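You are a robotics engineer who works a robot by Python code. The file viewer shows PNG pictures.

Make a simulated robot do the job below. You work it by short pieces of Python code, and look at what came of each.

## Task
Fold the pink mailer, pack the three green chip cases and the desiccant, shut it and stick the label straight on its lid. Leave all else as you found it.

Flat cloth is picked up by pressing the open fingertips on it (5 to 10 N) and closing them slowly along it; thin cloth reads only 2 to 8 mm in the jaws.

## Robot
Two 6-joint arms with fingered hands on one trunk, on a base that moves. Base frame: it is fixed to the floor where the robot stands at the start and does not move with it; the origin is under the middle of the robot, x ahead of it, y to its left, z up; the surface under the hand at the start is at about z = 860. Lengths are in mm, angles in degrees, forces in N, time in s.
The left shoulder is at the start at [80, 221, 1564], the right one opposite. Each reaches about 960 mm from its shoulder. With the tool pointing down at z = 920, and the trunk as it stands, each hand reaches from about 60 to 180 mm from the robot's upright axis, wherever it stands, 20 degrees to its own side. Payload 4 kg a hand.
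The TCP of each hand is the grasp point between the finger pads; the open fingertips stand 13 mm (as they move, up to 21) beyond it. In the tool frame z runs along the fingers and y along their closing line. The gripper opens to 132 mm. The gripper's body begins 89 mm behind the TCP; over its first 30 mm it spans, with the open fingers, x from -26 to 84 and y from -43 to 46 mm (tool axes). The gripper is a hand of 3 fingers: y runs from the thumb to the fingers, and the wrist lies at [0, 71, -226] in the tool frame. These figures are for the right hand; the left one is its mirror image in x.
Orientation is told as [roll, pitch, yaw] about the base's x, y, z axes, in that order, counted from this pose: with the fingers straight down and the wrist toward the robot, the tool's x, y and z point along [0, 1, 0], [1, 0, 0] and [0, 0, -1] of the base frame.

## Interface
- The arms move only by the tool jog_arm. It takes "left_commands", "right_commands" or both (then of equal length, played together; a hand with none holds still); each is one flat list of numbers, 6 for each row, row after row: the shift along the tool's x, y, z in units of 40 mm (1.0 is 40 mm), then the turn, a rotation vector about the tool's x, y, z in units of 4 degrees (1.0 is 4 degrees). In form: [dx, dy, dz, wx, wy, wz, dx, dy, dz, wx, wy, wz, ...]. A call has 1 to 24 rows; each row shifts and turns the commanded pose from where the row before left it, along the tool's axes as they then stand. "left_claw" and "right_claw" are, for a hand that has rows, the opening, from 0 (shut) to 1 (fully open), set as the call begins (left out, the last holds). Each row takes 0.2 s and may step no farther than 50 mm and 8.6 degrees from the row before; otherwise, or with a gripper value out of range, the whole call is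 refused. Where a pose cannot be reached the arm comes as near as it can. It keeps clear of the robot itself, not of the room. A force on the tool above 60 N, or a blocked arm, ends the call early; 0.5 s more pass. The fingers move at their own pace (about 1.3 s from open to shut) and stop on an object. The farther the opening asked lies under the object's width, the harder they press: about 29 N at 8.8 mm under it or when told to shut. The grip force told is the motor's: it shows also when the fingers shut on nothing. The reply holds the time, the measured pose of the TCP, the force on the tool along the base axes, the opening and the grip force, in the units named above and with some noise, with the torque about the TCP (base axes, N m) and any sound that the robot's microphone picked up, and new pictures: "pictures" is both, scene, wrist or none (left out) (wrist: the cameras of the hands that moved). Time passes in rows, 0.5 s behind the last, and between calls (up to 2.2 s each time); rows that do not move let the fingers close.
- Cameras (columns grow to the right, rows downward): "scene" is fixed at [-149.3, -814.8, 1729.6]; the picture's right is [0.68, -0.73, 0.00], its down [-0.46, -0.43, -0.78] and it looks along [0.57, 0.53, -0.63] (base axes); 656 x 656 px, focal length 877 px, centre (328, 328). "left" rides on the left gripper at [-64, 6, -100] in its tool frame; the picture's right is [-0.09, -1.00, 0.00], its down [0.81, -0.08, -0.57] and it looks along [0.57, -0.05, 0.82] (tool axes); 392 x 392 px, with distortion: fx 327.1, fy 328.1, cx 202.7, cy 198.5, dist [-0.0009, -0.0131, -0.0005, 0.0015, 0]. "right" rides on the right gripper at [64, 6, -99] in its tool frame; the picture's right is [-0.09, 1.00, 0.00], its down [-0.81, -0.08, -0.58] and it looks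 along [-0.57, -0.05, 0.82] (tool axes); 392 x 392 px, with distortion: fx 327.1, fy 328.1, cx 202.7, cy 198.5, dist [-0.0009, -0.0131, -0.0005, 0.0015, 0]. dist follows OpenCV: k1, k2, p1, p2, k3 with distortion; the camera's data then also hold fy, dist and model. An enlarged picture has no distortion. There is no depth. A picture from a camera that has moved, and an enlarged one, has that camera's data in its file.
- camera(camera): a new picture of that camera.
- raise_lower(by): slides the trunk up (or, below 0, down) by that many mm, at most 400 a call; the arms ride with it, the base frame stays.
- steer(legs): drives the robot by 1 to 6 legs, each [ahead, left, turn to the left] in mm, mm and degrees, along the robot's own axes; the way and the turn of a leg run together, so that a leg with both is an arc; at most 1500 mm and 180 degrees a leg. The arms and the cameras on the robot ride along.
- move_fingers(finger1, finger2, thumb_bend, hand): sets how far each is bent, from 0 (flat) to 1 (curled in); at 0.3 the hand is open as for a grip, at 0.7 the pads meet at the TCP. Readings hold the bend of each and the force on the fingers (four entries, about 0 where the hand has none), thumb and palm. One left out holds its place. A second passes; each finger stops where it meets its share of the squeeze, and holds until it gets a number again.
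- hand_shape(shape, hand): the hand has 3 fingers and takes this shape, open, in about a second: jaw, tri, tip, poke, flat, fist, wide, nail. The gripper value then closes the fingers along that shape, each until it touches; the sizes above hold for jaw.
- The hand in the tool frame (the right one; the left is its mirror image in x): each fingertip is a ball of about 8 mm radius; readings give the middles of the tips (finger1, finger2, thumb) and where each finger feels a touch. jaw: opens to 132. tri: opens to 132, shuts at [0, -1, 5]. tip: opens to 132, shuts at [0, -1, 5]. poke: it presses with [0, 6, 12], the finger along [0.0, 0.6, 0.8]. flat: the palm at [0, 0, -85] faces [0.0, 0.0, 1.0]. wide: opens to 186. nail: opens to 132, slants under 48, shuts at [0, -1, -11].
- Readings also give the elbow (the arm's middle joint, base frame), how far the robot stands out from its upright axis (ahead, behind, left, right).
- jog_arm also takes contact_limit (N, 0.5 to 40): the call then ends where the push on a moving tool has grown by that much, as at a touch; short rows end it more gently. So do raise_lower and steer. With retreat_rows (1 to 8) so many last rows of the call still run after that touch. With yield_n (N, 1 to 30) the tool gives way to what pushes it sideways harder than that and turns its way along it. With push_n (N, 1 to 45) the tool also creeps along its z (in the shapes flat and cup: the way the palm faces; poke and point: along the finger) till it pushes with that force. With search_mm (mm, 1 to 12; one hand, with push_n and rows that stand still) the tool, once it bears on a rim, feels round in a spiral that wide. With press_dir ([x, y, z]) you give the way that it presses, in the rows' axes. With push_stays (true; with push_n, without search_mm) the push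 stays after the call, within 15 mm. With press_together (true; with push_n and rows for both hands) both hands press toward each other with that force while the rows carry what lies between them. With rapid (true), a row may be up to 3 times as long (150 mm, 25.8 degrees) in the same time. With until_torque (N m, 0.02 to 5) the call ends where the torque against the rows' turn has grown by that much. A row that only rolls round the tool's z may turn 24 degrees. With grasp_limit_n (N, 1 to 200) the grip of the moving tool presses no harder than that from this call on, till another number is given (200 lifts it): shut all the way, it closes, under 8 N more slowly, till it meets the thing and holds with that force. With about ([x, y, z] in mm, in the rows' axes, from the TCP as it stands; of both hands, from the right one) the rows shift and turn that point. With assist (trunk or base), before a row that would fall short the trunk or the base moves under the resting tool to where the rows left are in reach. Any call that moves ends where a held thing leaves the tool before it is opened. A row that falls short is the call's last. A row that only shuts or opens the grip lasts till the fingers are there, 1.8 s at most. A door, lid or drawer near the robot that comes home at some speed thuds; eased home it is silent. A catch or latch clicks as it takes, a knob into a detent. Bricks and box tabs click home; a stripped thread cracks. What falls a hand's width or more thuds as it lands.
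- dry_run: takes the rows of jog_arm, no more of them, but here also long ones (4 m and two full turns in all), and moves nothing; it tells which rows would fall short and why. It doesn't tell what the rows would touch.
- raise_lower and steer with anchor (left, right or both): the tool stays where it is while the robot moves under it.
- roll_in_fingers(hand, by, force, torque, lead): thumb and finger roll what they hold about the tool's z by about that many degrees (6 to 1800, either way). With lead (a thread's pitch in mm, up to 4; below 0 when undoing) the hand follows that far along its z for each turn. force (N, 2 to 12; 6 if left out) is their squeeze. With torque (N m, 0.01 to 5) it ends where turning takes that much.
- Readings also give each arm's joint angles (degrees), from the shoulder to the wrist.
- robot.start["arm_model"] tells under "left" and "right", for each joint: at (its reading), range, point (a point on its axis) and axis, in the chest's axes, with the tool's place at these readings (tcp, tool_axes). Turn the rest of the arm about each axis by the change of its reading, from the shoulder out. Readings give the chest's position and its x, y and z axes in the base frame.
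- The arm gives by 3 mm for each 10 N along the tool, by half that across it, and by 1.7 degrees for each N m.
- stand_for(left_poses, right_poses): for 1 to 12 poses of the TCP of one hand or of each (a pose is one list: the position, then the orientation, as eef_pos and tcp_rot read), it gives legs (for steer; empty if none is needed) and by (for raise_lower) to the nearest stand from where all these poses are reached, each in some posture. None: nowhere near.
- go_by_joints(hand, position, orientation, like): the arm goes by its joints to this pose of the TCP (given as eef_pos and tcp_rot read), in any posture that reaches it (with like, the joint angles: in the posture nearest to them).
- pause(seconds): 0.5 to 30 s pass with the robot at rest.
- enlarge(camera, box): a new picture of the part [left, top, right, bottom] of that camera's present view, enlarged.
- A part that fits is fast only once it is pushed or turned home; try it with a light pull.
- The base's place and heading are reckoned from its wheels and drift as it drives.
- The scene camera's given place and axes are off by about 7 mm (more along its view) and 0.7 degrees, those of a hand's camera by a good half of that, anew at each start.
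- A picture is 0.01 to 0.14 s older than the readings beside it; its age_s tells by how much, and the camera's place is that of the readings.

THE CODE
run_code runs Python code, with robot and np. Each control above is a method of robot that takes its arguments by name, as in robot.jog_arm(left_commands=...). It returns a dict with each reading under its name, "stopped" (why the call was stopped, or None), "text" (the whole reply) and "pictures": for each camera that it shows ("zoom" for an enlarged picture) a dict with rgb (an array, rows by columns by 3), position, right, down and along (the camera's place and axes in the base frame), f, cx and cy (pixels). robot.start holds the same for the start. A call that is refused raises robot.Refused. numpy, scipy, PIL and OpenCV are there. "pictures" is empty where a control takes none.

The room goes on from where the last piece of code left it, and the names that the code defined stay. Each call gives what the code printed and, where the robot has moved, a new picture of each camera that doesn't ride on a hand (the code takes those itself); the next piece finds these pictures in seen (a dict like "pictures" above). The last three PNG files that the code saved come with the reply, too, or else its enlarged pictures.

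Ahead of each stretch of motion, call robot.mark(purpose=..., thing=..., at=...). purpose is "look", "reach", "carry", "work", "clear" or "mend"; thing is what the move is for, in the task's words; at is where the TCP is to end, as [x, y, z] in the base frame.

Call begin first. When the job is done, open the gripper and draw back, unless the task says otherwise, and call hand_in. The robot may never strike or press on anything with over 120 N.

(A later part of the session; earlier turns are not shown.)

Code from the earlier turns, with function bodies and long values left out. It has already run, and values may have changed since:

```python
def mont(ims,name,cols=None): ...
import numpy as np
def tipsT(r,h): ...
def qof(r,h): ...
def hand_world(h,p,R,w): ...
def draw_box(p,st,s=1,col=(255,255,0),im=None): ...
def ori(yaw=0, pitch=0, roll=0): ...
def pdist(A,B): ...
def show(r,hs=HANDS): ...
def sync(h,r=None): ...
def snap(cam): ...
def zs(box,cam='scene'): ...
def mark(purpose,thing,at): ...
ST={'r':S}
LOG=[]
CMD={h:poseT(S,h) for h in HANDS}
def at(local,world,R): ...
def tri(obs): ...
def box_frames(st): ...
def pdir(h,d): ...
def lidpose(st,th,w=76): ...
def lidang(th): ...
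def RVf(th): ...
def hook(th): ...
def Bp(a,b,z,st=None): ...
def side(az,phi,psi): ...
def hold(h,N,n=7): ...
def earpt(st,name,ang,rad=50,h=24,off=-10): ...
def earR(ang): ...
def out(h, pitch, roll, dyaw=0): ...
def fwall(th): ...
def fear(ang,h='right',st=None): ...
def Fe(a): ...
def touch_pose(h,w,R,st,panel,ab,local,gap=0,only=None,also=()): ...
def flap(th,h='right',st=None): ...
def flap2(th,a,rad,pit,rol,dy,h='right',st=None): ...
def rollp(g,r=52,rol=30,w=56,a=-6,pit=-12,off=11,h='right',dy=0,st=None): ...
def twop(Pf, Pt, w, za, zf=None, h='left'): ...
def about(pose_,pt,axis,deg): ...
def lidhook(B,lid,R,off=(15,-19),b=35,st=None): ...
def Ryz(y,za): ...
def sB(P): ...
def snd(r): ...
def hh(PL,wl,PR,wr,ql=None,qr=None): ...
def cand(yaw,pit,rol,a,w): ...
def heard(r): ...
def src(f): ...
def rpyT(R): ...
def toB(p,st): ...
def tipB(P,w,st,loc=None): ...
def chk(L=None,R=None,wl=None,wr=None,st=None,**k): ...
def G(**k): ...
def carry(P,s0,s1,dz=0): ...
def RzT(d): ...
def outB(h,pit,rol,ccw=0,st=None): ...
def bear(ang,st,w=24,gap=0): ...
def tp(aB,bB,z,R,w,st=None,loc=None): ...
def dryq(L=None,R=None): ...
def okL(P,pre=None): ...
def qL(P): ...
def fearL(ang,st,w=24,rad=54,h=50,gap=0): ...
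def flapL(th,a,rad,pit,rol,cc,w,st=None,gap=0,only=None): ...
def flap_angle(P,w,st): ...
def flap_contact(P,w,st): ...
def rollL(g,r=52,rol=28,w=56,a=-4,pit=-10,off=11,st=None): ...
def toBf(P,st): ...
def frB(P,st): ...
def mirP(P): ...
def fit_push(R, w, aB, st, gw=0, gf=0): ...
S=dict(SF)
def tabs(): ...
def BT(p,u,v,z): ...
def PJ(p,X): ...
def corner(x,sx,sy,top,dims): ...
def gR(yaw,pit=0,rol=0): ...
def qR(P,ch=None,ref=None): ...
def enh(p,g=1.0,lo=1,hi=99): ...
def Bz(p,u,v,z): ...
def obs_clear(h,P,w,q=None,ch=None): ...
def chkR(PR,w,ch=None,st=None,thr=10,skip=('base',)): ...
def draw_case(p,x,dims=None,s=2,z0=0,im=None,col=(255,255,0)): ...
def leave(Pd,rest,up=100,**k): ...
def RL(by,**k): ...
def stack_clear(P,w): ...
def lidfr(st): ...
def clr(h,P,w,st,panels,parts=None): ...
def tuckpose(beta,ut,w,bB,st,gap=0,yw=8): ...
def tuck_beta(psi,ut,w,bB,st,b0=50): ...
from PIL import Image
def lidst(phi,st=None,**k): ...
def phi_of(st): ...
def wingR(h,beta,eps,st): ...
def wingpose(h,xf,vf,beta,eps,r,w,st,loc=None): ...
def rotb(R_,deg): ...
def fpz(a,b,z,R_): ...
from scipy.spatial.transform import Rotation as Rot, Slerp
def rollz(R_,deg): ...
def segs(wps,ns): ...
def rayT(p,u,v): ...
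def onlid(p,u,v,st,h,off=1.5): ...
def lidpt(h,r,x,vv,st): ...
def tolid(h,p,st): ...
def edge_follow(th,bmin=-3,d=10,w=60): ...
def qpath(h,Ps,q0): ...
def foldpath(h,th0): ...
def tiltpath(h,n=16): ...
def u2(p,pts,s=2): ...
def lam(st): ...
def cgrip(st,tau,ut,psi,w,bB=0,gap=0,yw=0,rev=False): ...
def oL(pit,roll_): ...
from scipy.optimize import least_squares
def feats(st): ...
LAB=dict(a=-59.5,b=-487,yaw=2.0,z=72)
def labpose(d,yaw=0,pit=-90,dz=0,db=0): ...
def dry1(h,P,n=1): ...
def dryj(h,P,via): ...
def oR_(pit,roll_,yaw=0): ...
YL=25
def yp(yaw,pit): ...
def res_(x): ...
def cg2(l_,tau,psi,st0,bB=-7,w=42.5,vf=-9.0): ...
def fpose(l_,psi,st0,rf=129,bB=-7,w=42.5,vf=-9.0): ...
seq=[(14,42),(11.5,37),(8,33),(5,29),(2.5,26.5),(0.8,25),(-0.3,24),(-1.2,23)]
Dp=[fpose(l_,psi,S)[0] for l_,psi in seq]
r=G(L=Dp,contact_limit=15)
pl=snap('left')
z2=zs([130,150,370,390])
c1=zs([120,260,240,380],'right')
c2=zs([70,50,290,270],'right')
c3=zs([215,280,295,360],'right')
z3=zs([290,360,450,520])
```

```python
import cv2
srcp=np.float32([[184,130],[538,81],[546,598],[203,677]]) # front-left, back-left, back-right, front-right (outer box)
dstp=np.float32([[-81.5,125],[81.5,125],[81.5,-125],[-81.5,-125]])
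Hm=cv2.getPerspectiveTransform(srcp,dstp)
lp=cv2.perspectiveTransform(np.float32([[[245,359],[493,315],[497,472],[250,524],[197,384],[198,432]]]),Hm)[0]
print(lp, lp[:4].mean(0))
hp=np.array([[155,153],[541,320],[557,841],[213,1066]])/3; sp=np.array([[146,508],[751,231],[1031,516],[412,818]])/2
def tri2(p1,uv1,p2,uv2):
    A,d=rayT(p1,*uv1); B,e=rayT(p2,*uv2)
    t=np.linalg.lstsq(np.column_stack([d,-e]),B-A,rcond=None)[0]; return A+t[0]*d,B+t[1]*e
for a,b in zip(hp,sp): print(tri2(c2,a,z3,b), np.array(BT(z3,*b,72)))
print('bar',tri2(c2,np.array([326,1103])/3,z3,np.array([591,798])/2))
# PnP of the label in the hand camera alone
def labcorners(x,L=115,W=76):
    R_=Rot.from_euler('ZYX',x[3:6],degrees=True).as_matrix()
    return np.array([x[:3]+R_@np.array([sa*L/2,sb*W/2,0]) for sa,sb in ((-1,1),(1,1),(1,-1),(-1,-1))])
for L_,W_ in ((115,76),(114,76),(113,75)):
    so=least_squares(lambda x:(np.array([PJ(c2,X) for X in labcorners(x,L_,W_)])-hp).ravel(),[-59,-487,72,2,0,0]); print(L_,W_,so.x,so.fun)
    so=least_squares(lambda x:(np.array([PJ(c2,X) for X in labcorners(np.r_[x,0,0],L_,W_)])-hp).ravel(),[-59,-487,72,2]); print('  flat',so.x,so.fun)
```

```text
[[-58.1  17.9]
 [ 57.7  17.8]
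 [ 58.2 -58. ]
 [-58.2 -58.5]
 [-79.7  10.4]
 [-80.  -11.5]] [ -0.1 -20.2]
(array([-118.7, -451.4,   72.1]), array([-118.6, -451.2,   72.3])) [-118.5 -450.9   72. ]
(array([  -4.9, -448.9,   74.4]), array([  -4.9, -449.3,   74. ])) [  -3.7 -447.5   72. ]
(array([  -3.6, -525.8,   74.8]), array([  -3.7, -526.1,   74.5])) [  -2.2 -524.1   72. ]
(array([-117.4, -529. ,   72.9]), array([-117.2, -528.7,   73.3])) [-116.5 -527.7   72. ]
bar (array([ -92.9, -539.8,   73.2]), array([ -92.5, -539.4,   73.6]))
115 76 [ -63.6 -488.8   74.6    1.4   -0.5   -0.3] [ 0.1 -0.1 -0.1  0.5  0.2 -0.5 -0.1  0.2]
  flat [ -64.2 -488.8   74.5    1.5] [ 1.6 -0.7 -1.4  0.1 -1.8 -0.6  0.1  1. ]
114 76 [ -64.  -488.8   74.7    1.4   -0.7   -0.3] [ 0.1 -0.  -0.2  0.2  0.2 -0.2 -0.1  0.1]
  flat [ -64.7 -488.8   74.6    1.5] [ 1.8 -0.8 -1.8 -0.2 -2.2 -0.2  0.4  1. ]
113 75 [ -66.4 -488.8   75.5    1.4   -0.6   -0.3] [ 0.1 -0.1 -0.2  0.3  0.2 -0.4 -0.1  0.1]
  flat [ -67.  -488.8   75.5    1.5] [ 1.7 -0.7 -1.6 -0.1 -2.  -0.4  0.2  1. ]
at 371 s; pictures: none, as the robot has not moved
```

```python
S.update(lidst(91,S,tuck=88)); S['wL']=S['wR']=88
LAB.update(a=-61.5,b=-488.8,yaw=1.4,z=74.0)
r=ST['r']; sync('right')
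PR0=CMD['right']; GL=labpose(11,YL,-90)
Rw=[PR0,(labpose(-24,YL,-90,dz=22)[0],yp(28.5,-86)),labpose(-19,YL,-90,dz=5),labpose(-8,YL,-90),GL]
Rp=segs(Rw,[4,3,3,5])
WL=(Bp(62,-30,135,S),outB('left',0,0,0,S)); print(WL, Bp(0,0,0,S))
PL0=CMD['left']
Lw=[PL0,(PL0[0]+np.array([0,0,22]),PL0[1]),(np.array([-75,-88,135.]),RzT(20)@ori(0,-22,0)),WL]
Lp=segs(Lw,[2,4,9])
pv={'left':PL0,'right':PR0}
ql=qpath('left',Lp,qof(r,'left')); qr=qpath('right',Rp,qof(r,'right'))
for i,(A,B) in enumerate(zip(Lp,Rp)):
    Sx,Nx=hand_world('right',*B,36)
    print(i,A[0],np.round(pdist(pv['left'],A),1),ql[i].round(0),clr('left',A,42,S,['lid','F']),'|',B[0],qr[i].round(0),obs_clear('right',B,36),round((Sx[:,2]-Sx[:,3]).min(),1)); pv={'left':A,'right':B}
print(dryq(L=Lp,R=Rp))
```

```text
(array([  26.5, -106. ,  135. ]), array([[-1., -0.,  0.],
       [-0.,  1.,  0.],
       [ 0.,  0., -1.]])) [-36.2 -77.4   0. ]
0 [-110.7  -86.    83.8] [11.  0.] [ -31.   -3.   98.    9. -109.   34.] ('thtip', 8.7) | [-146.1 -497.1  114.3] [  65.  -12.   90.   43.  -84. -102.] {'label': ('thtip', np.float64(23.4))} 57.9
1 [-110.7  -86.    94.8] [11.  0.] [ -31.   -3.  100.    9. -111.   34.] ('thtip', 9.2) | [-146.4 -495.6  108.2] [  66.  -12.   87.   44.  -83. -103.] {'label': ('thtip', np.float64(20.8))} 50.8
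2 [-101.8  -86.5  104.8] [13.5  4.7] [ -30.   -1.  100.   11. -112.   39.] ('thtip', 8.3) | [-146.7 -494.2  102.1] [  66.  -11.   85.   45.  -82. -105.] {'label': ('thtip', np.float64(19.3))} 43.8
3 [-92.9 -87.  114.9] [13.5  4.7] [ -30.    1.  100.   12. -113.   44.] ('thtip', 15.9) | [-147.  -492.8   96. ] [  66.  -11.   83.   46.  -81. -106.] {'label': ('thtip', np.float64(18.9))} 36.7
4 [-83.9 -87.5 124.9] [13.5  4.7] [ -29.    2.   99.   13. -114.   49.] ('thtip', 27.3) | [-145.3 -492.8   90.3] [  66.  -10.   81.   48.  -80. -108.] {'label': ('thtip', np.float64(16.8))} 29.9
5 [-75. -88. 135.] [13.5  4.7] [ -28.    4.   99.   15. -115.   54.] ('thtip', 39.1) | [-143.7 -492.7   84.7] [  67.  -10.   78.   50.  -79. -109.] {'label': ('thtip', np.float64(15.8))} 23.2
6 [-63.7 -90.  135. ] [11.5  8.2] [ -27.    6.   97.   19. -113.   60.] ('thtip', 39.9) | [-142.  -492.7   79. ] [  67.   -9.   75.   51.  -77. -111.] {'label': ('thtip', np.float64(16.3))} 16.4
7 [-52.4 -92.  135. ] [11.5  8.2] [ -25.    8.   94.   22. -111.   67.] ('thtip', 40.8) | [-138.3 -492.6   77.3] [  66.   -9.   75.   52.  -77. -110.] {'label': ('thtip', np.float64(14.5))} 14.8
8 [-41.2 -94.  135. ] [11.5  8.2] [ -23.   10.   92.   26. -108.   73.] ('thtip', 41.8) | [-134.7 -492.5   75.7] [  65.   -9.   74.   52.  -76. -110.] {'label': ('thtip', np.float64(13.2))} 13.1
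9 [-29.9 -96.  135. ] [11.5  8.2] [ -22.   12.   90.   29. -105.   79.] ('thtip', 42.8) | [-131.  -492.4   74. ] [  65.   -8.   73.   52.  -75. -110.] {'label': ('thtip', np.float64(12.7))} 11.4
10 [-18.6 -98.  135. ] [11.5  8.2] [ -20.   13.   87.   31. -101.   85.] ('thtip', 43.8) | [-127.2 -492.3   74. ] [  64.   -8.   73.   52.  -75. -110.] {'label': ('thtip', np.float64(11.2))} 11.4
11 [  -7.3 -100.   135. ] [11.5  8.2] [-19.  14.  85.  33. -97.  91.] ('thtip', 44.9) | [-123.4 -492.2   74. ] [  63.   -8.   73.   53.  -74. -109.] {'label': ('thtip', np.float64(10.5))} 11.4
12 [   3.9 -102.   135. ] [11.5  8.2] [-18.  16.  83.  35. -93.  97.] ('thtip', 45.9) | [-119.6 -492.1   74. ] [  62.   -8.   73.   53.  -74. -109.] {'stand': ('thtip', np.float64(21.8)), 'label': ('thtip', np.float64(10.4))} 11.4
13 [  15.2 -104.   135. ] [11.5  8.2] [-17.  17.  81.  37. -89. 102.] ('thtip', 46.8) | [-115.8 -492.    74. ] [  62.   -7.   73.   53.  -73. -108.] {'stand': ('thtip', np.float64(18.0)), 'label': ('thtip', np.float64(10.4))} 11.4
14 [  26.5 -106.   135. ] [11.5  8.2] [-16.  18.  80.  38. -85. 108.] ('f1tip', 46.5) | [-112.  -491.9   74. ] [  61.   -7.   72.   53.  -73. -108.] {'stand': ('thtip', np.float64(14.2)), 'label': ('thtip', np.float64(10.4))} 11.4
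ok
at 371 s; pictures: scene
```

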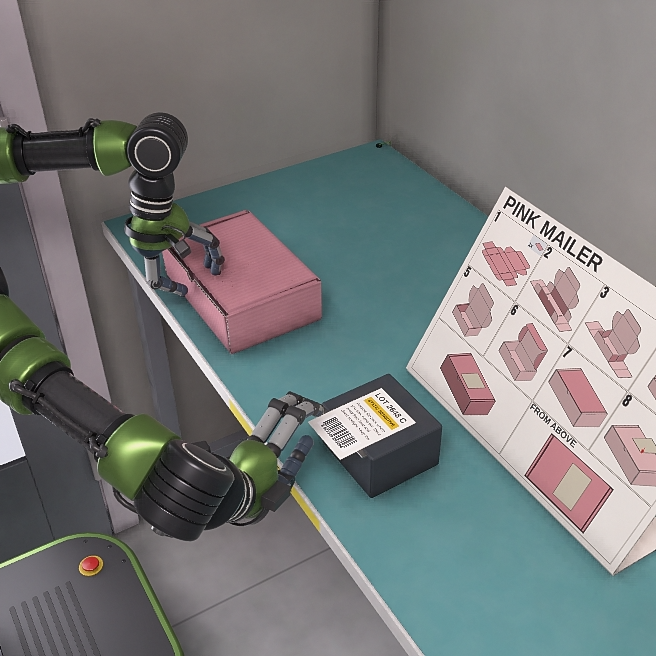

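```python
Lw=[PL0,(PL0[0]+np.array([0,0,30]),PL0[1]),(np.array([-75,-88,138.]),RzT(22)@ori(0,-28,0)),WL]
Lp=segs(Lw,[2,4,9])
print(qpath('left',Lp,qof(r,'left'))[:,4].round(0),max(pdist(a,b)[1] for a,b in zip(Lp[:-1],Lp[1:])),dryq(L=Lp,R=Rp))
mark('reach','label',GL[0])
r=G(L=Lp,R=Rp)
print(tipsT(r,'right'))
pl=snap('left'); pr=snap('right')
mont([draw_box(pl,S,2),Image.fromarray(pr['rgb']).resize((784,784))],'h.png')
z2=zs([130,150,370,390]); Image.fromarray(z2['rgb']).resize((1312,1312)).save('b0.png')
z3=zs([290,360,450,520]); Image.fromarray(z3['rgb']).resize((984,984),Image.BICUBIC).save('ls.png')
```

```text
[-110. -112. -112. -112. -111. -111. -109. -108. -105. -103. -100.  -96.  -93.  -89.  -85.] 8.227899835632385 ok
t 375.3 stopped: None {}
  left p [  26.3 -104.7  135. ] rpy [-0.2  0.2 91. ] dcmd [-0.2  1.3  0. ] [-0.2 -0.2 -0.2] F [-0.2 -0.2  0.5] M [-0.  0. -0.] w 42.2 gf 0.1 ff [0.0, 0.0, 0.0, 0.0, 0.0, 0.0] q [-16.  16.  82.  38. -85. 108.]
  right p [-112.6 -491.9   73.7] rpy [-24.3 -89.7  50.8] dcmd [-0.5  0.  -0.3] [-0.2  0.2  0.1] F [-0.2 -0.1  0.7] M [ 0. -0. -0.] w 35.7 gf 0.1 ff [0.0, 0.1, 0.1, 0.1, 0.1, 0.0] q [  62.   -8.   73.   53.  -73. -108.]
  extra {"left joints allow a turn about the tool's z of": [50.0, -60.0], "right joints allow a turn about the tool's z of": [90.0, -50.0]}
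[[-113.8 -478.3  100.4]
 [-102.1 -500.1  100.3]
 [-107.9 -490.5   46.6]]
at 375 s; pictures: scene, h.png, b0.png, ls.png
```

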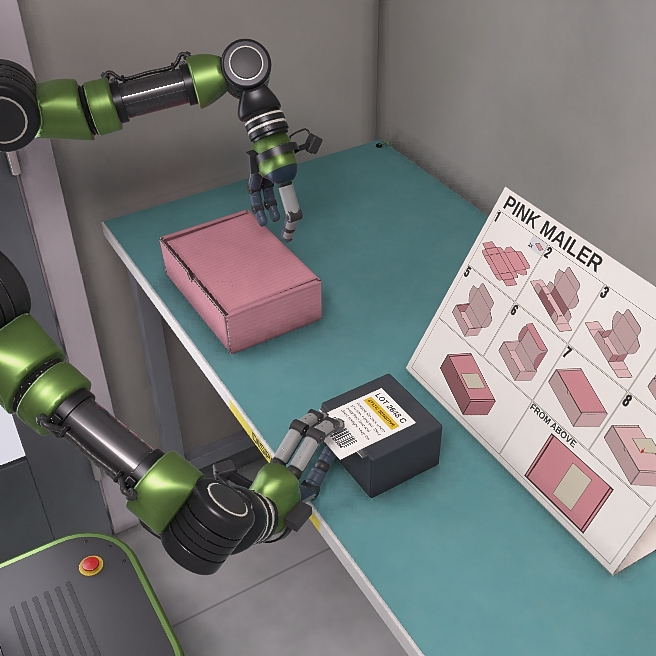

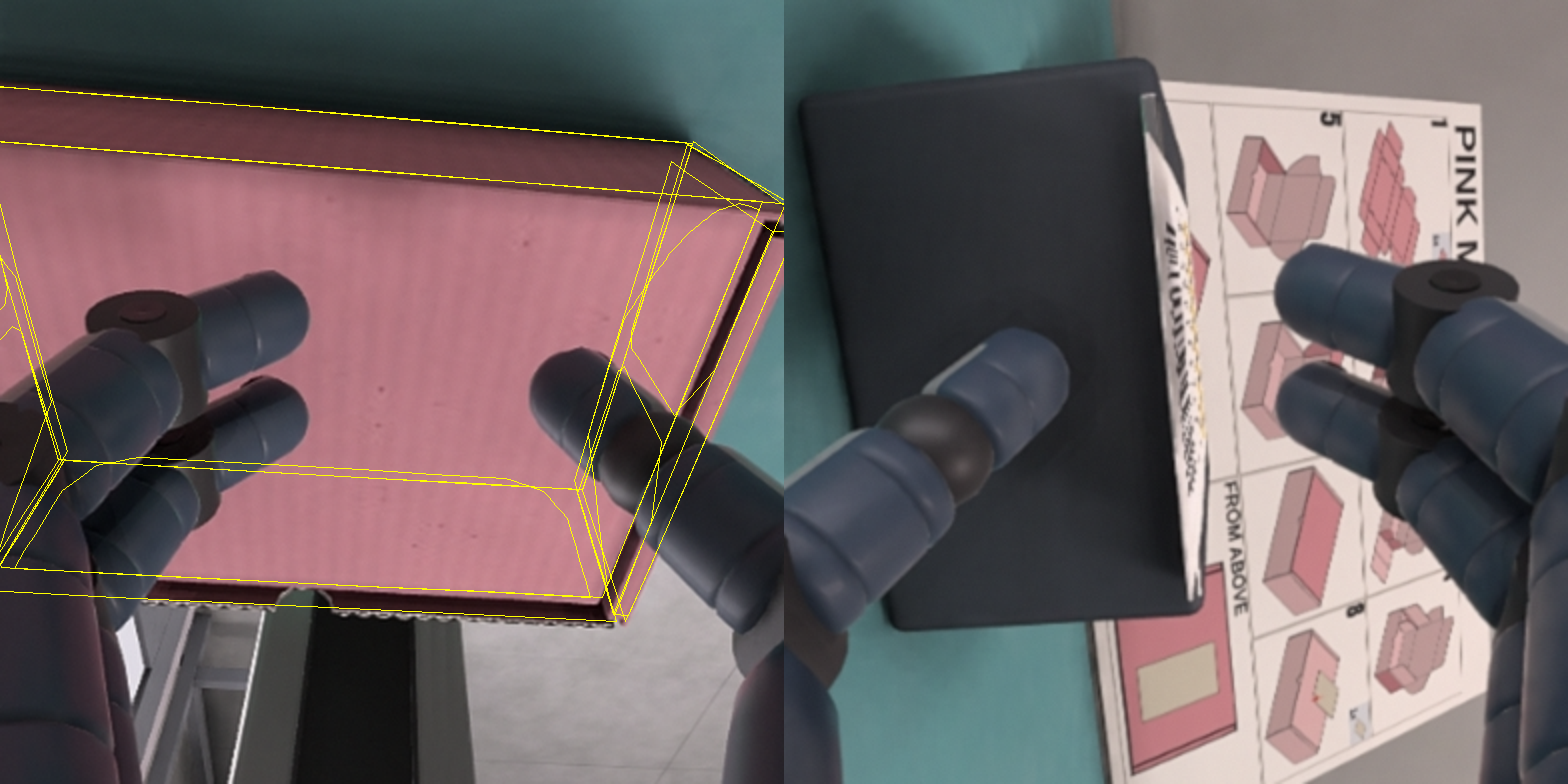

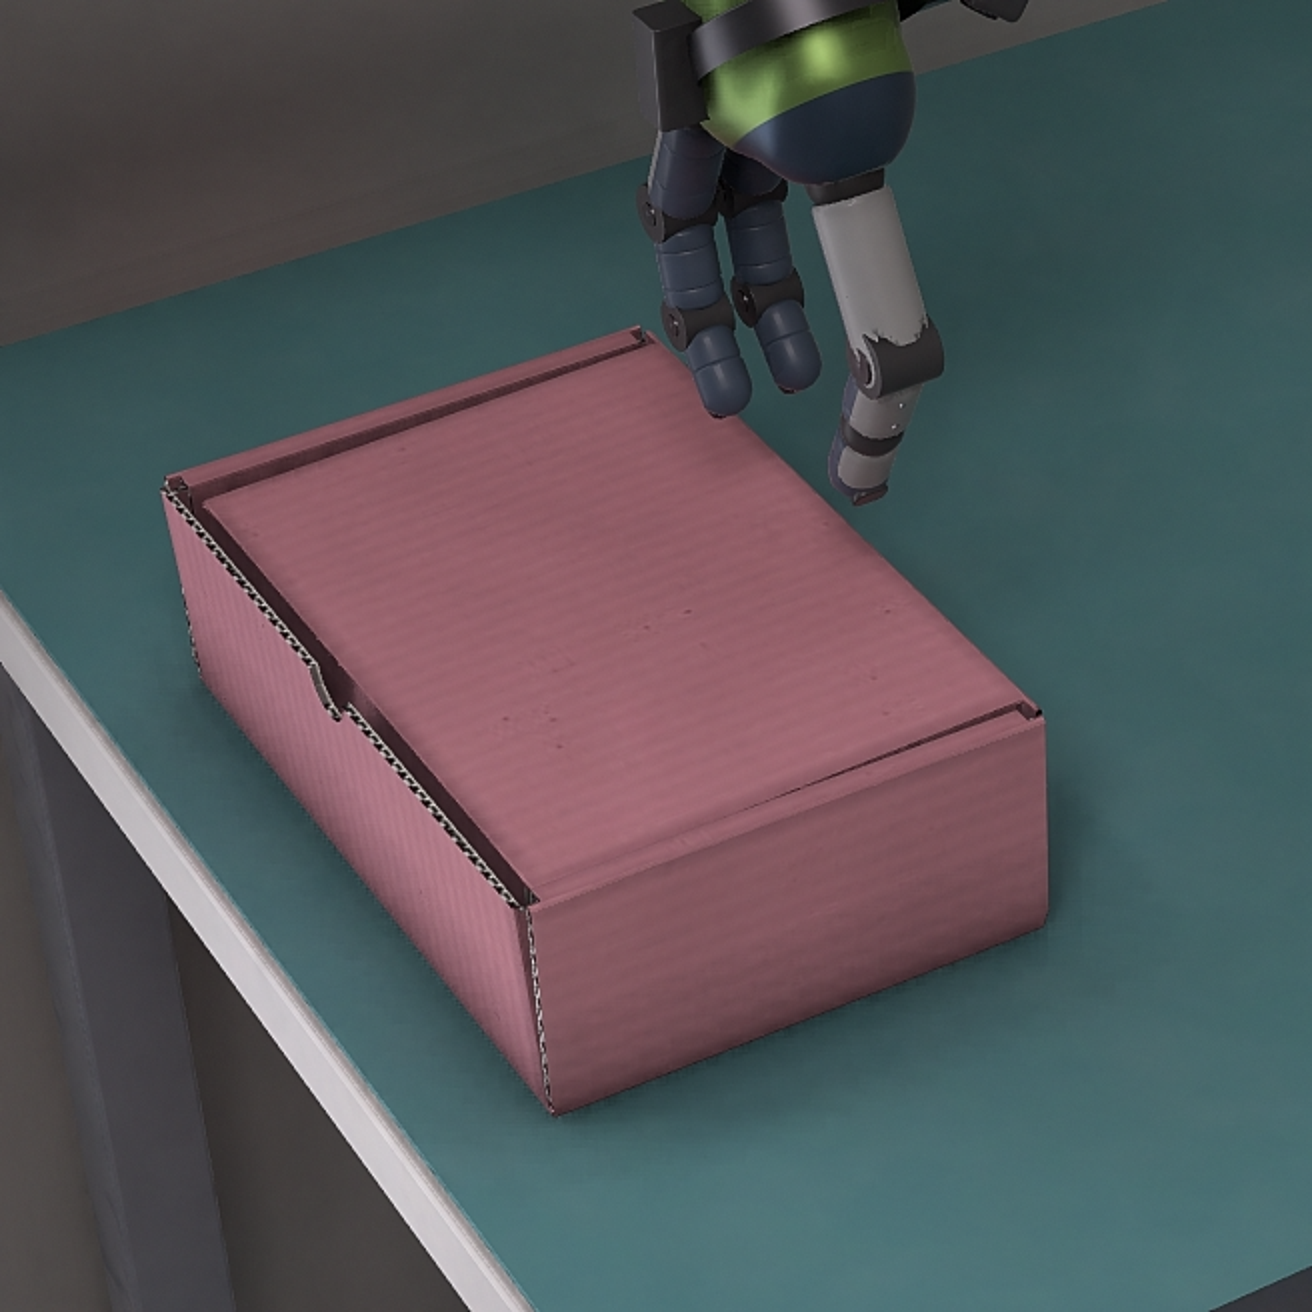

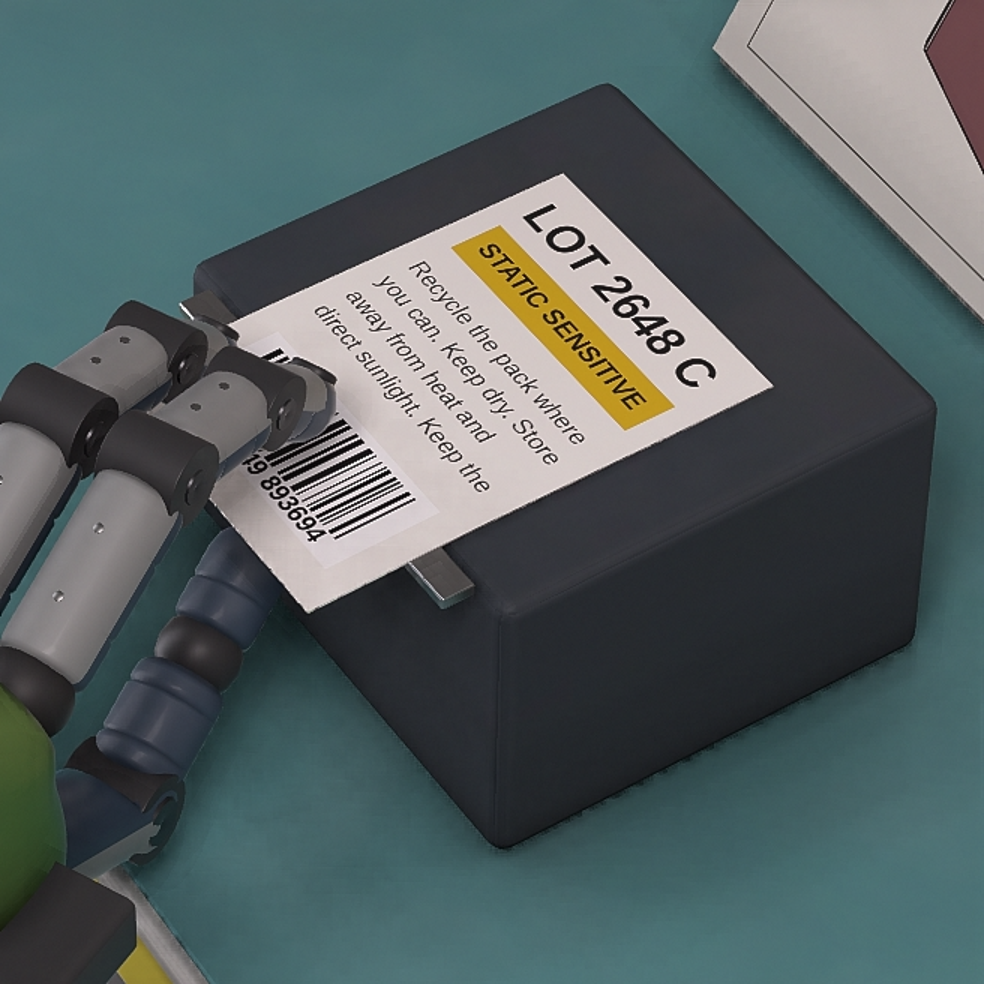

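```python
sync('right')
Pg=(CMD['right'][0]+np.array([1.2,0.3,0.]),CMD['right'][1])
mark('reach','label',Pg[0])
r=G(R=[Pg,Pg,Pg,Pg],wr=0,grasp_limit_n=15)
print(tipsT(r,'right'),r['right_fingertips'],r['right_touch'])
pr=snap('right')
mont([Image.fromarray(pr['rgb']).resize((1176,1176))],'h.png')
z3=zs([290,360,450,520]); Image.fromarray(z3['rgb']).resize((984,984),Image.BICUBIC).save('ls.png')
```

```text
t 376.6 stopped: None {}
  left p [  26.  -104.8  135. ] rpy [-0.1  0.2 91. ] dcmd [-0.5  1.2  0. ] [-0.2 -0.1 -0.2] F [ 0.3 -0.4 -0.6] M [-0. -0.  0.] w 42.2 gf 0.1 ff [0.0, 0.0, 0.1, 0.0, 0.1, 0.0] q [-16.  16.  82.  38. -85. 108.]
  right p [-112.6 -492.    73.7] rpy [-24.9 -89.8  51.3] dcmd [-1.3 -0.3  0. ] [ 0.1 -0.1 -0.1] F [-0.1 -0.5 -0.1] M [-0.  0.  0.] w 2.5 gf 0.1 ff [0.0, 0.1, 0.0, 0.1, 0.1, 0.0] q [  62.   -8.   73.   53.  -73. -108.]
  extra {'left_mean force': [-0.05, 0.14, -0.13], 'right_mean force': [-0.13, 0.01, 0.13], "right joints allow a turn about the tool's z of": [90.0, -50.0]}
Traceback (most recent call last):
  File "code303", line 6, in <module>
    print(tipsT(r,'right'),r['right_fingertips'],r['right_touch'])
                                                 ~^^^^^^^^^^^^^^^
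KeyError: 'right_touch'
at 377 s; pictures: scene
```

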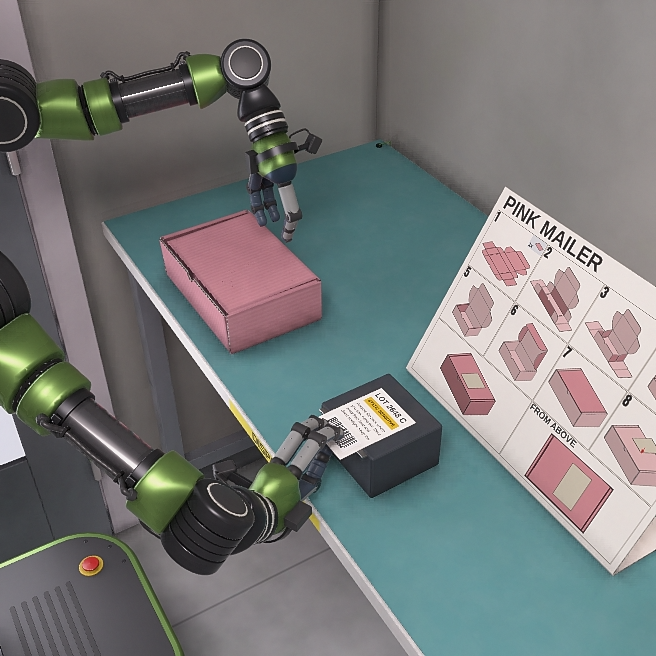

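```python
r=robot.pause(seconds=0.5); ST['r']=r; LOG.append(r); show(r)
print(tipsT(r,'right'),r['right_fingertips'],r.get('right_touch'),r['right_bend'])
pr=snap('right')
mont([Image.fromarray(pr['rgb']).resize((1176,1176))],'h.png')
z3=zs([290,360,450,520]); Image.fromarray(z3['rgb']).resize((984,984),Image.BICUBIC).save('ls.png')
```

```text
t 377.1 stopped: None {}
  left p [  25.9 -104.9  135. ] rpy [-0.2  0.2 91. ] dcmd [-0.5  1.1  0. ] [-0.2 -0.2 -0.2] F [ 0.7 -0.3  0. ] M [-0.  -0.   0.1] w 42.2 gf 0.1 ff [0.0, 0.0, 0.0, 0.1, 0.1, 0.0] q [-16.  16.  82.  38. -85. 108.]
  right p [-113.  -492.2   73.7] rpy [-27.2 -89.7  53.5] dcmd [-1.7 -0.5  0. ] [-0.  -0.  -0.2] F [-1.1 -0.7 -0.2] M [ 0. -0.  0.] w 0.1 gf 8.1 ff [1.5, 0.6, 0.0, 0.0, 0.7, 0.0] q [  62.   -8.   73.   53.  -73. -108.]
  extra {'left_mean force': [-0.28, 0.35, -0.09], 'right_mean force': [-0.74, -0.33, 0.34], 'right_touch': [[12.2, 2.0, 6.0], [-11.1, 1.6, 5.3], [-0.3, 2.6, 5.7]]}
[[-112.8 -478.8   82.7]
 [-102.9 -501.2   82.3]
 [-107.8 -489.4   67.2]] [[11.9, 9.1, 6.1], [-12.6, 8.6, 5.0], [0.2, -6.5, 5.9]] [[12.2, 2.0, 6.0], [-11.1, 1.6, 5.3], [-0.3, 2.6, 5.7]] [0.69, 0.69, 0.7]
at 377 s; pictures: scene, h.png, ls.png
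```

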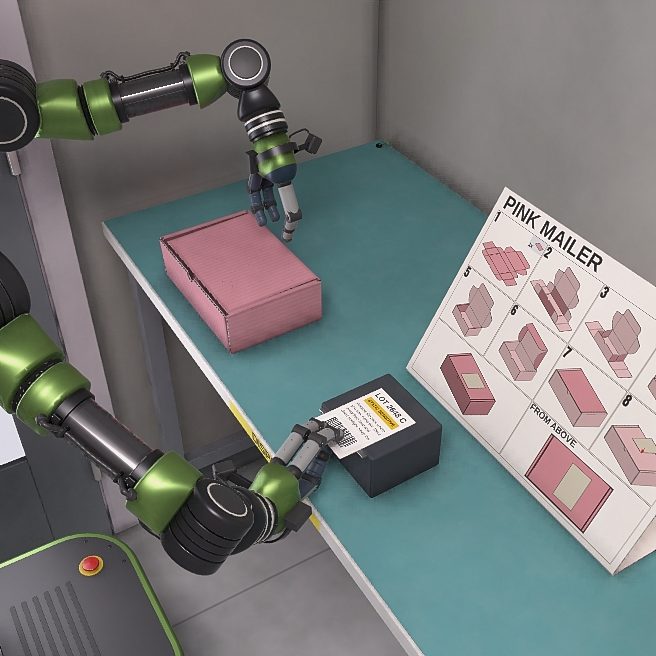

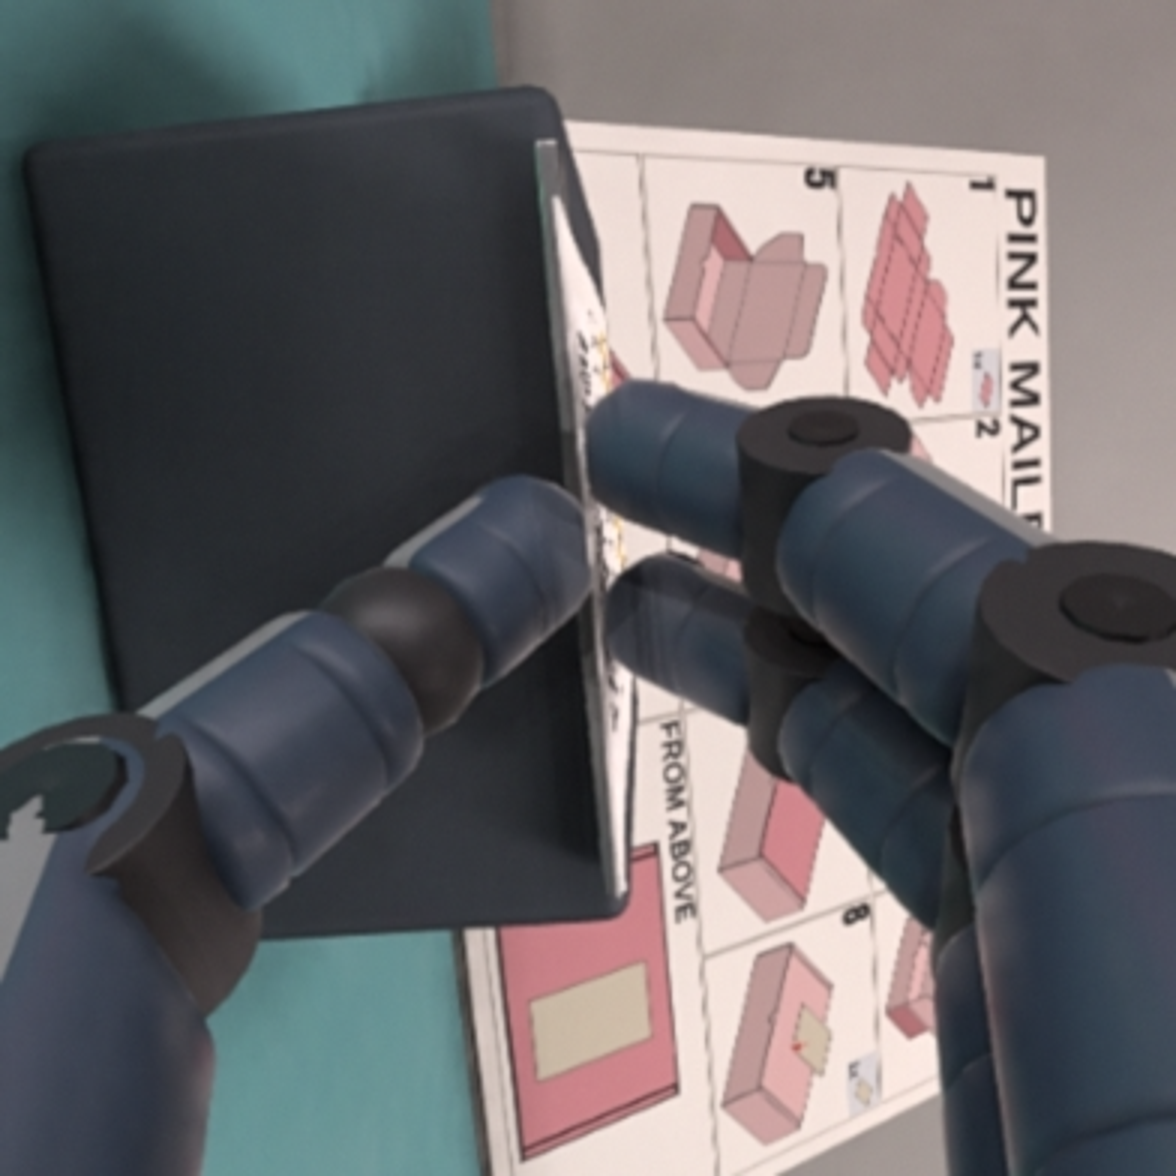

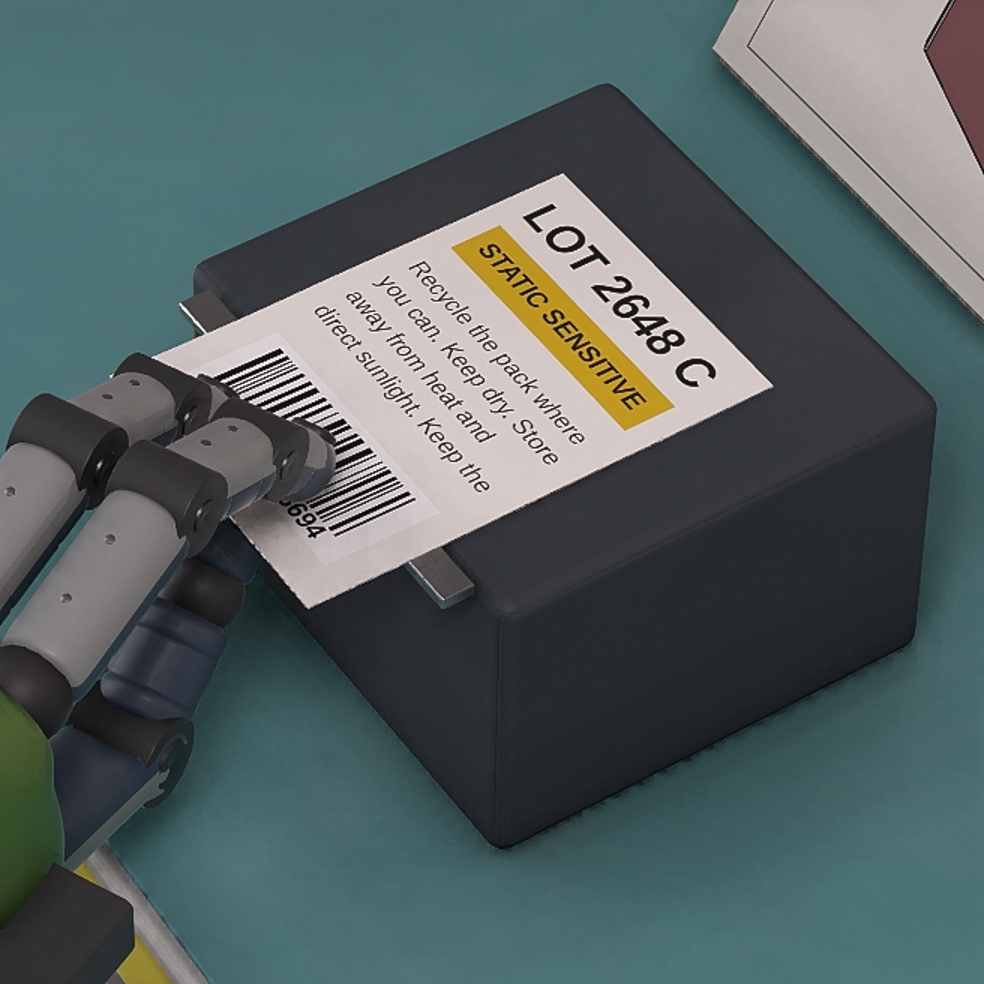

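```python
sync('right'); PG0=CMD['right']
pinL=np.array([0,1.5,5.6]); pin0=PG0[0]+PG0[1]@pinL; print(pin0)
axw=RzT(LAB['yaw'])@np.array([0,1.,0]); axl=RzT(LAB['yaw'])@np.array([1.,0,0])
def tilt(R_,g,ax): return Rot.from_rotvec(np.radians(g)*ax).as_matrix()@R_
print(tilt(PG0[1],22,axw)[:,2])
def peelpose(back,up,g):
    R_=tilt(PG0[1],g,axw); return (pin0-axl*back+np.array([0,0,up])-R_@pinL,R_)
Rp=[peelpose(*x) for x in ((0,2.5,3),(0.3,6,6),(0.8,10,9),(1.5,15,12),(2.5,21,15),(3.5,28,18),(4.5,36,20),(5.5,45,22),(6,55,22))]
print(dryq(R=Rp),qpath('right',Rp,qof(r,'right'))[-1])
mark('carry','label',Rp[-1][0])
r=G(R=Rp,contact_limit=10)
print(r['right_fingertips'],r.get('right_touch'))
pr=snap('right')
mont([Image.fromarray(pr['rgb']).resize((1176,1176))],'h.png')
z3=zs([270,330,450,510]); Image.fromarray(z3['rgb']).resize((1312,1312),Image.BICUBIC).save('ls.png')
```

```text
[-108.  -489.7   75.2]
[ 0.8  0.4 -0.3]
ok [ 55.1 -11.3  99.3  30.5 -91.1 -78. ]
t 380.1 stopped: None {}
  left p [  26.1 -104.7  134.9] rpy [-0.1  0.2 91. ] dcmd [-0.4  1.3 -0.1] [-0.2 -0.1 -0.2] F [-0.4 -0.5 -0.4] M [-0. -0. -0.] w 42.2 gf 0.0 ff [0.0, 0.0, 0.1, 0.0, 0.1, 0.0] q [-16.  16.  82.  38. -85. 108.]
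  right p [-117.9 -491.   130.9] rpy [ 24.7 -67.8   1.5] dcmd [1.3 1.3 0.2] [ 0.1  0.  -0.2] F [ 0.4 -0.8 -0.3] M [-0. -0. -0.] w 0.1 gf 15.3 ff [7.1, 7.2, 0.0, 0.0, 13.8, 0.0] q [ 56. -12. 100.  31. -92. -78.]
  extra {'right_touch': [[11.8, 3.5, 4.0], [-10.9, 2.0, 5.1], [0.4, 1.6, 3.7]], "right joints allow a turn about the tool's z of": [40.0, -80.0]}
[[11.6, 8.1, 3.7], [-11.9, 7.3, 4.9], [0.0, -4.3, 3.4]] [[11.8, 3.5, 4.0], [-10.9, 2.0, 5.1], [0.4, 1.6, 3.7]]
at 380 s; pictures: scene, h.png, ls.png
```

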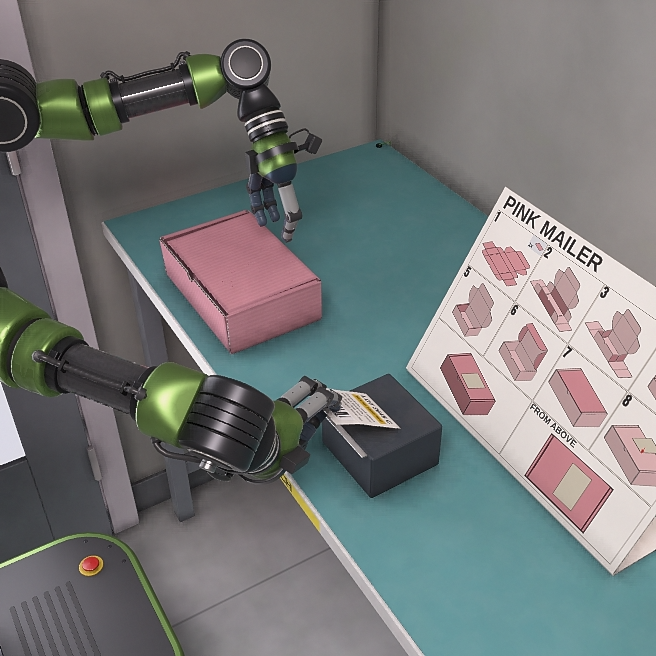

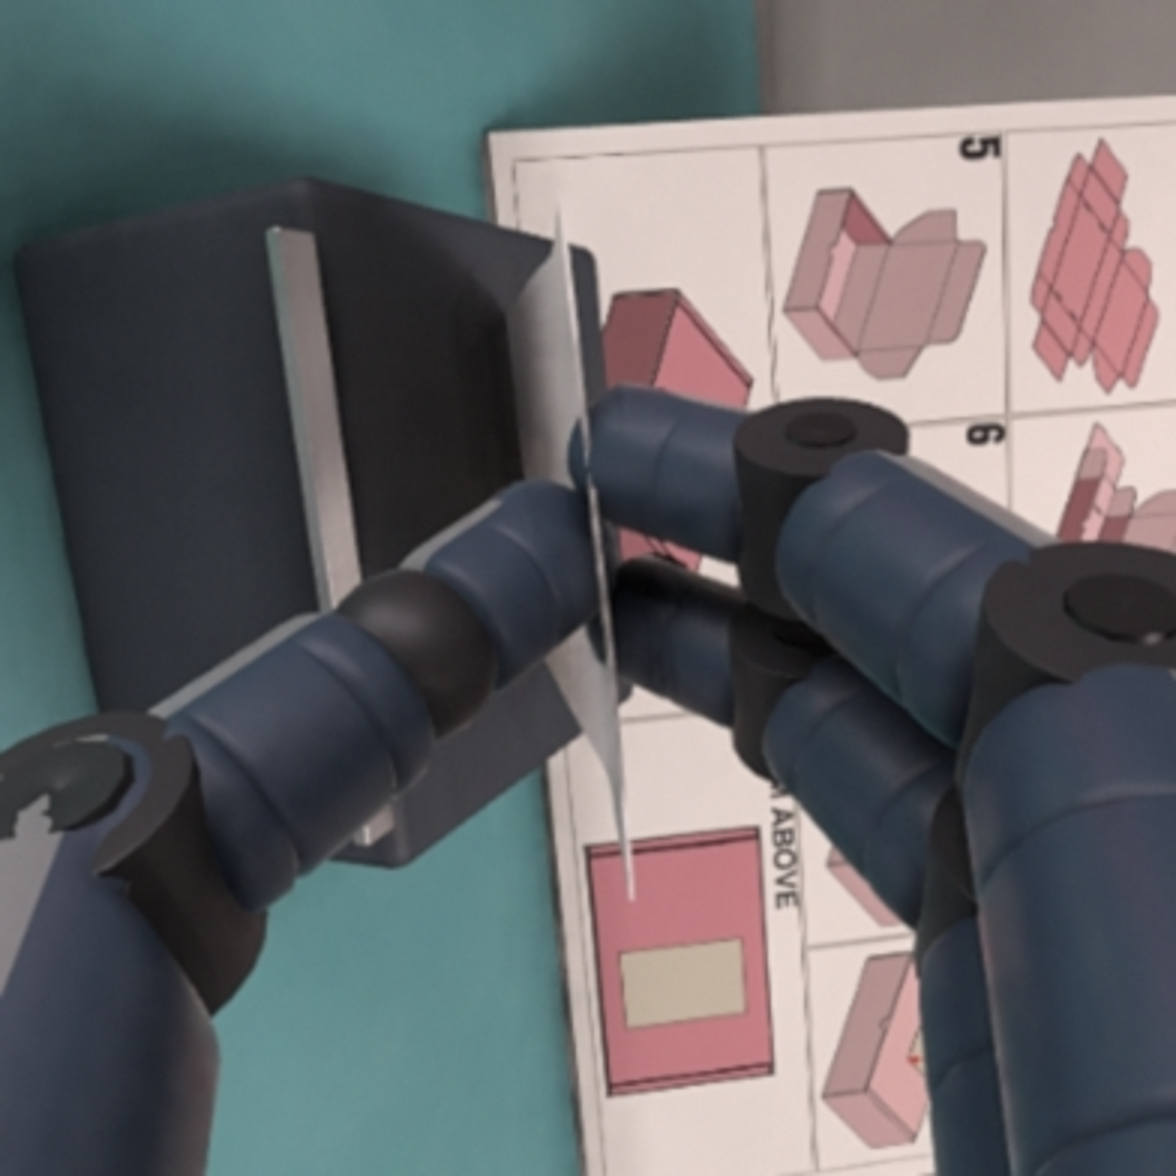

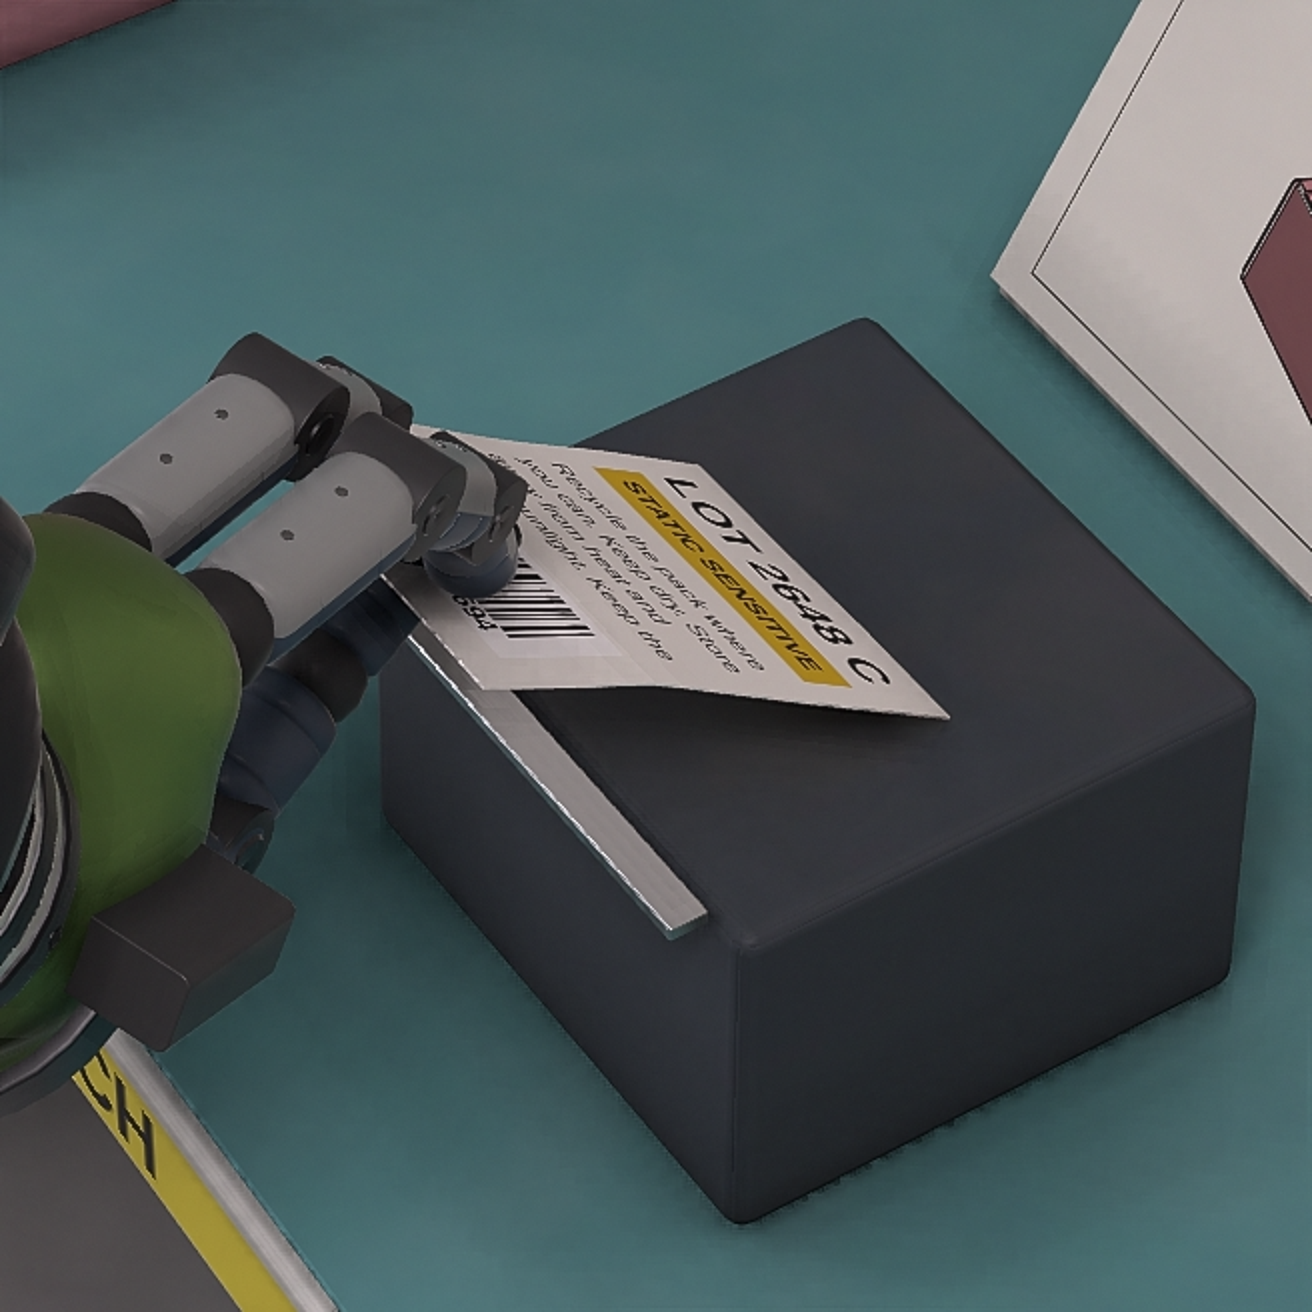

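```python
def labshape(x,L=115,W=76):
    # x: near edge centre(3), yaw, roll, three segment slopes (deg down)
    Rz=Rot.from_euler('Z',x[3],degrees=True).as_matrix(); 
    R1=Rz@Rot.from_euler('Y',x[5],degrees=True).as_matrix()@Rot.from_euler('X',x[4],degrees=True).as_matrix()
    wd=R1[:,1]; p=np.array(x[:3]); rowsL=[p]
    for k in range(3):
        d=R1@Rot.from_euler('Y',x[5+k]-x[5],degrees=True).as_matrix()@np.array([1.,0,0]); p=p+d*L/3; rowsL.append(p)
    return np.array([[q+wd*W/2,q-wd*W/2] for q in rowsL])
pr3=pr
obs=[(z3,2,(3,0),(703,465)),(z3,2,(3,1),(949,718)),(z3,2,(0,1),(484,689)),(z3,2,(1,1),(655,686)),(pr3,3,(0,0),(558,207)),(pr3,3,(0,1),(631,899)),(pr3,3,(3,0),(507,315))]
def rs(x):
    Pp=labshape(x); o=[]
    for p,s,(i,j),uv in obs: o+=list((np.array(PJ(p,Pp[i,j]))-np.array(uv)/s)*(0.3 if p is z3 else 0.5))
    o.append(0.1*(x[7]-x[6]-3)); return np.array(o)
so=least_squares(rs,[-124,-489,135,1.4,0,22,36,38]); print(so.x,so.fun); print(labshape(so.x))
```

```text
[-123.4 -490.2  135.6    2.6   -0.2   28.5   32.9   36.3] [-0.4  0.4  0.7 -0.1 -0.   0.1  0.1  0.   0.2 -0.3 -0.1  0.2  0.1 -0.2  0. ]
[[[-125.2 -452.3  135.5]
  [-121.6 -528.2  135.8]]

 [[ -91.5 -450.7  117.2]
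  [ -88.  -526.7  117.5]]

 [[ -59.4 -449.3   96.4]
  [ -55.8 -525.2   96.6]]

 [[ -28.5 -448.    73.7]
  [ -25.  -523.9   74. ]]]
at 380 s; pictures: none, as the robot has not moved
```

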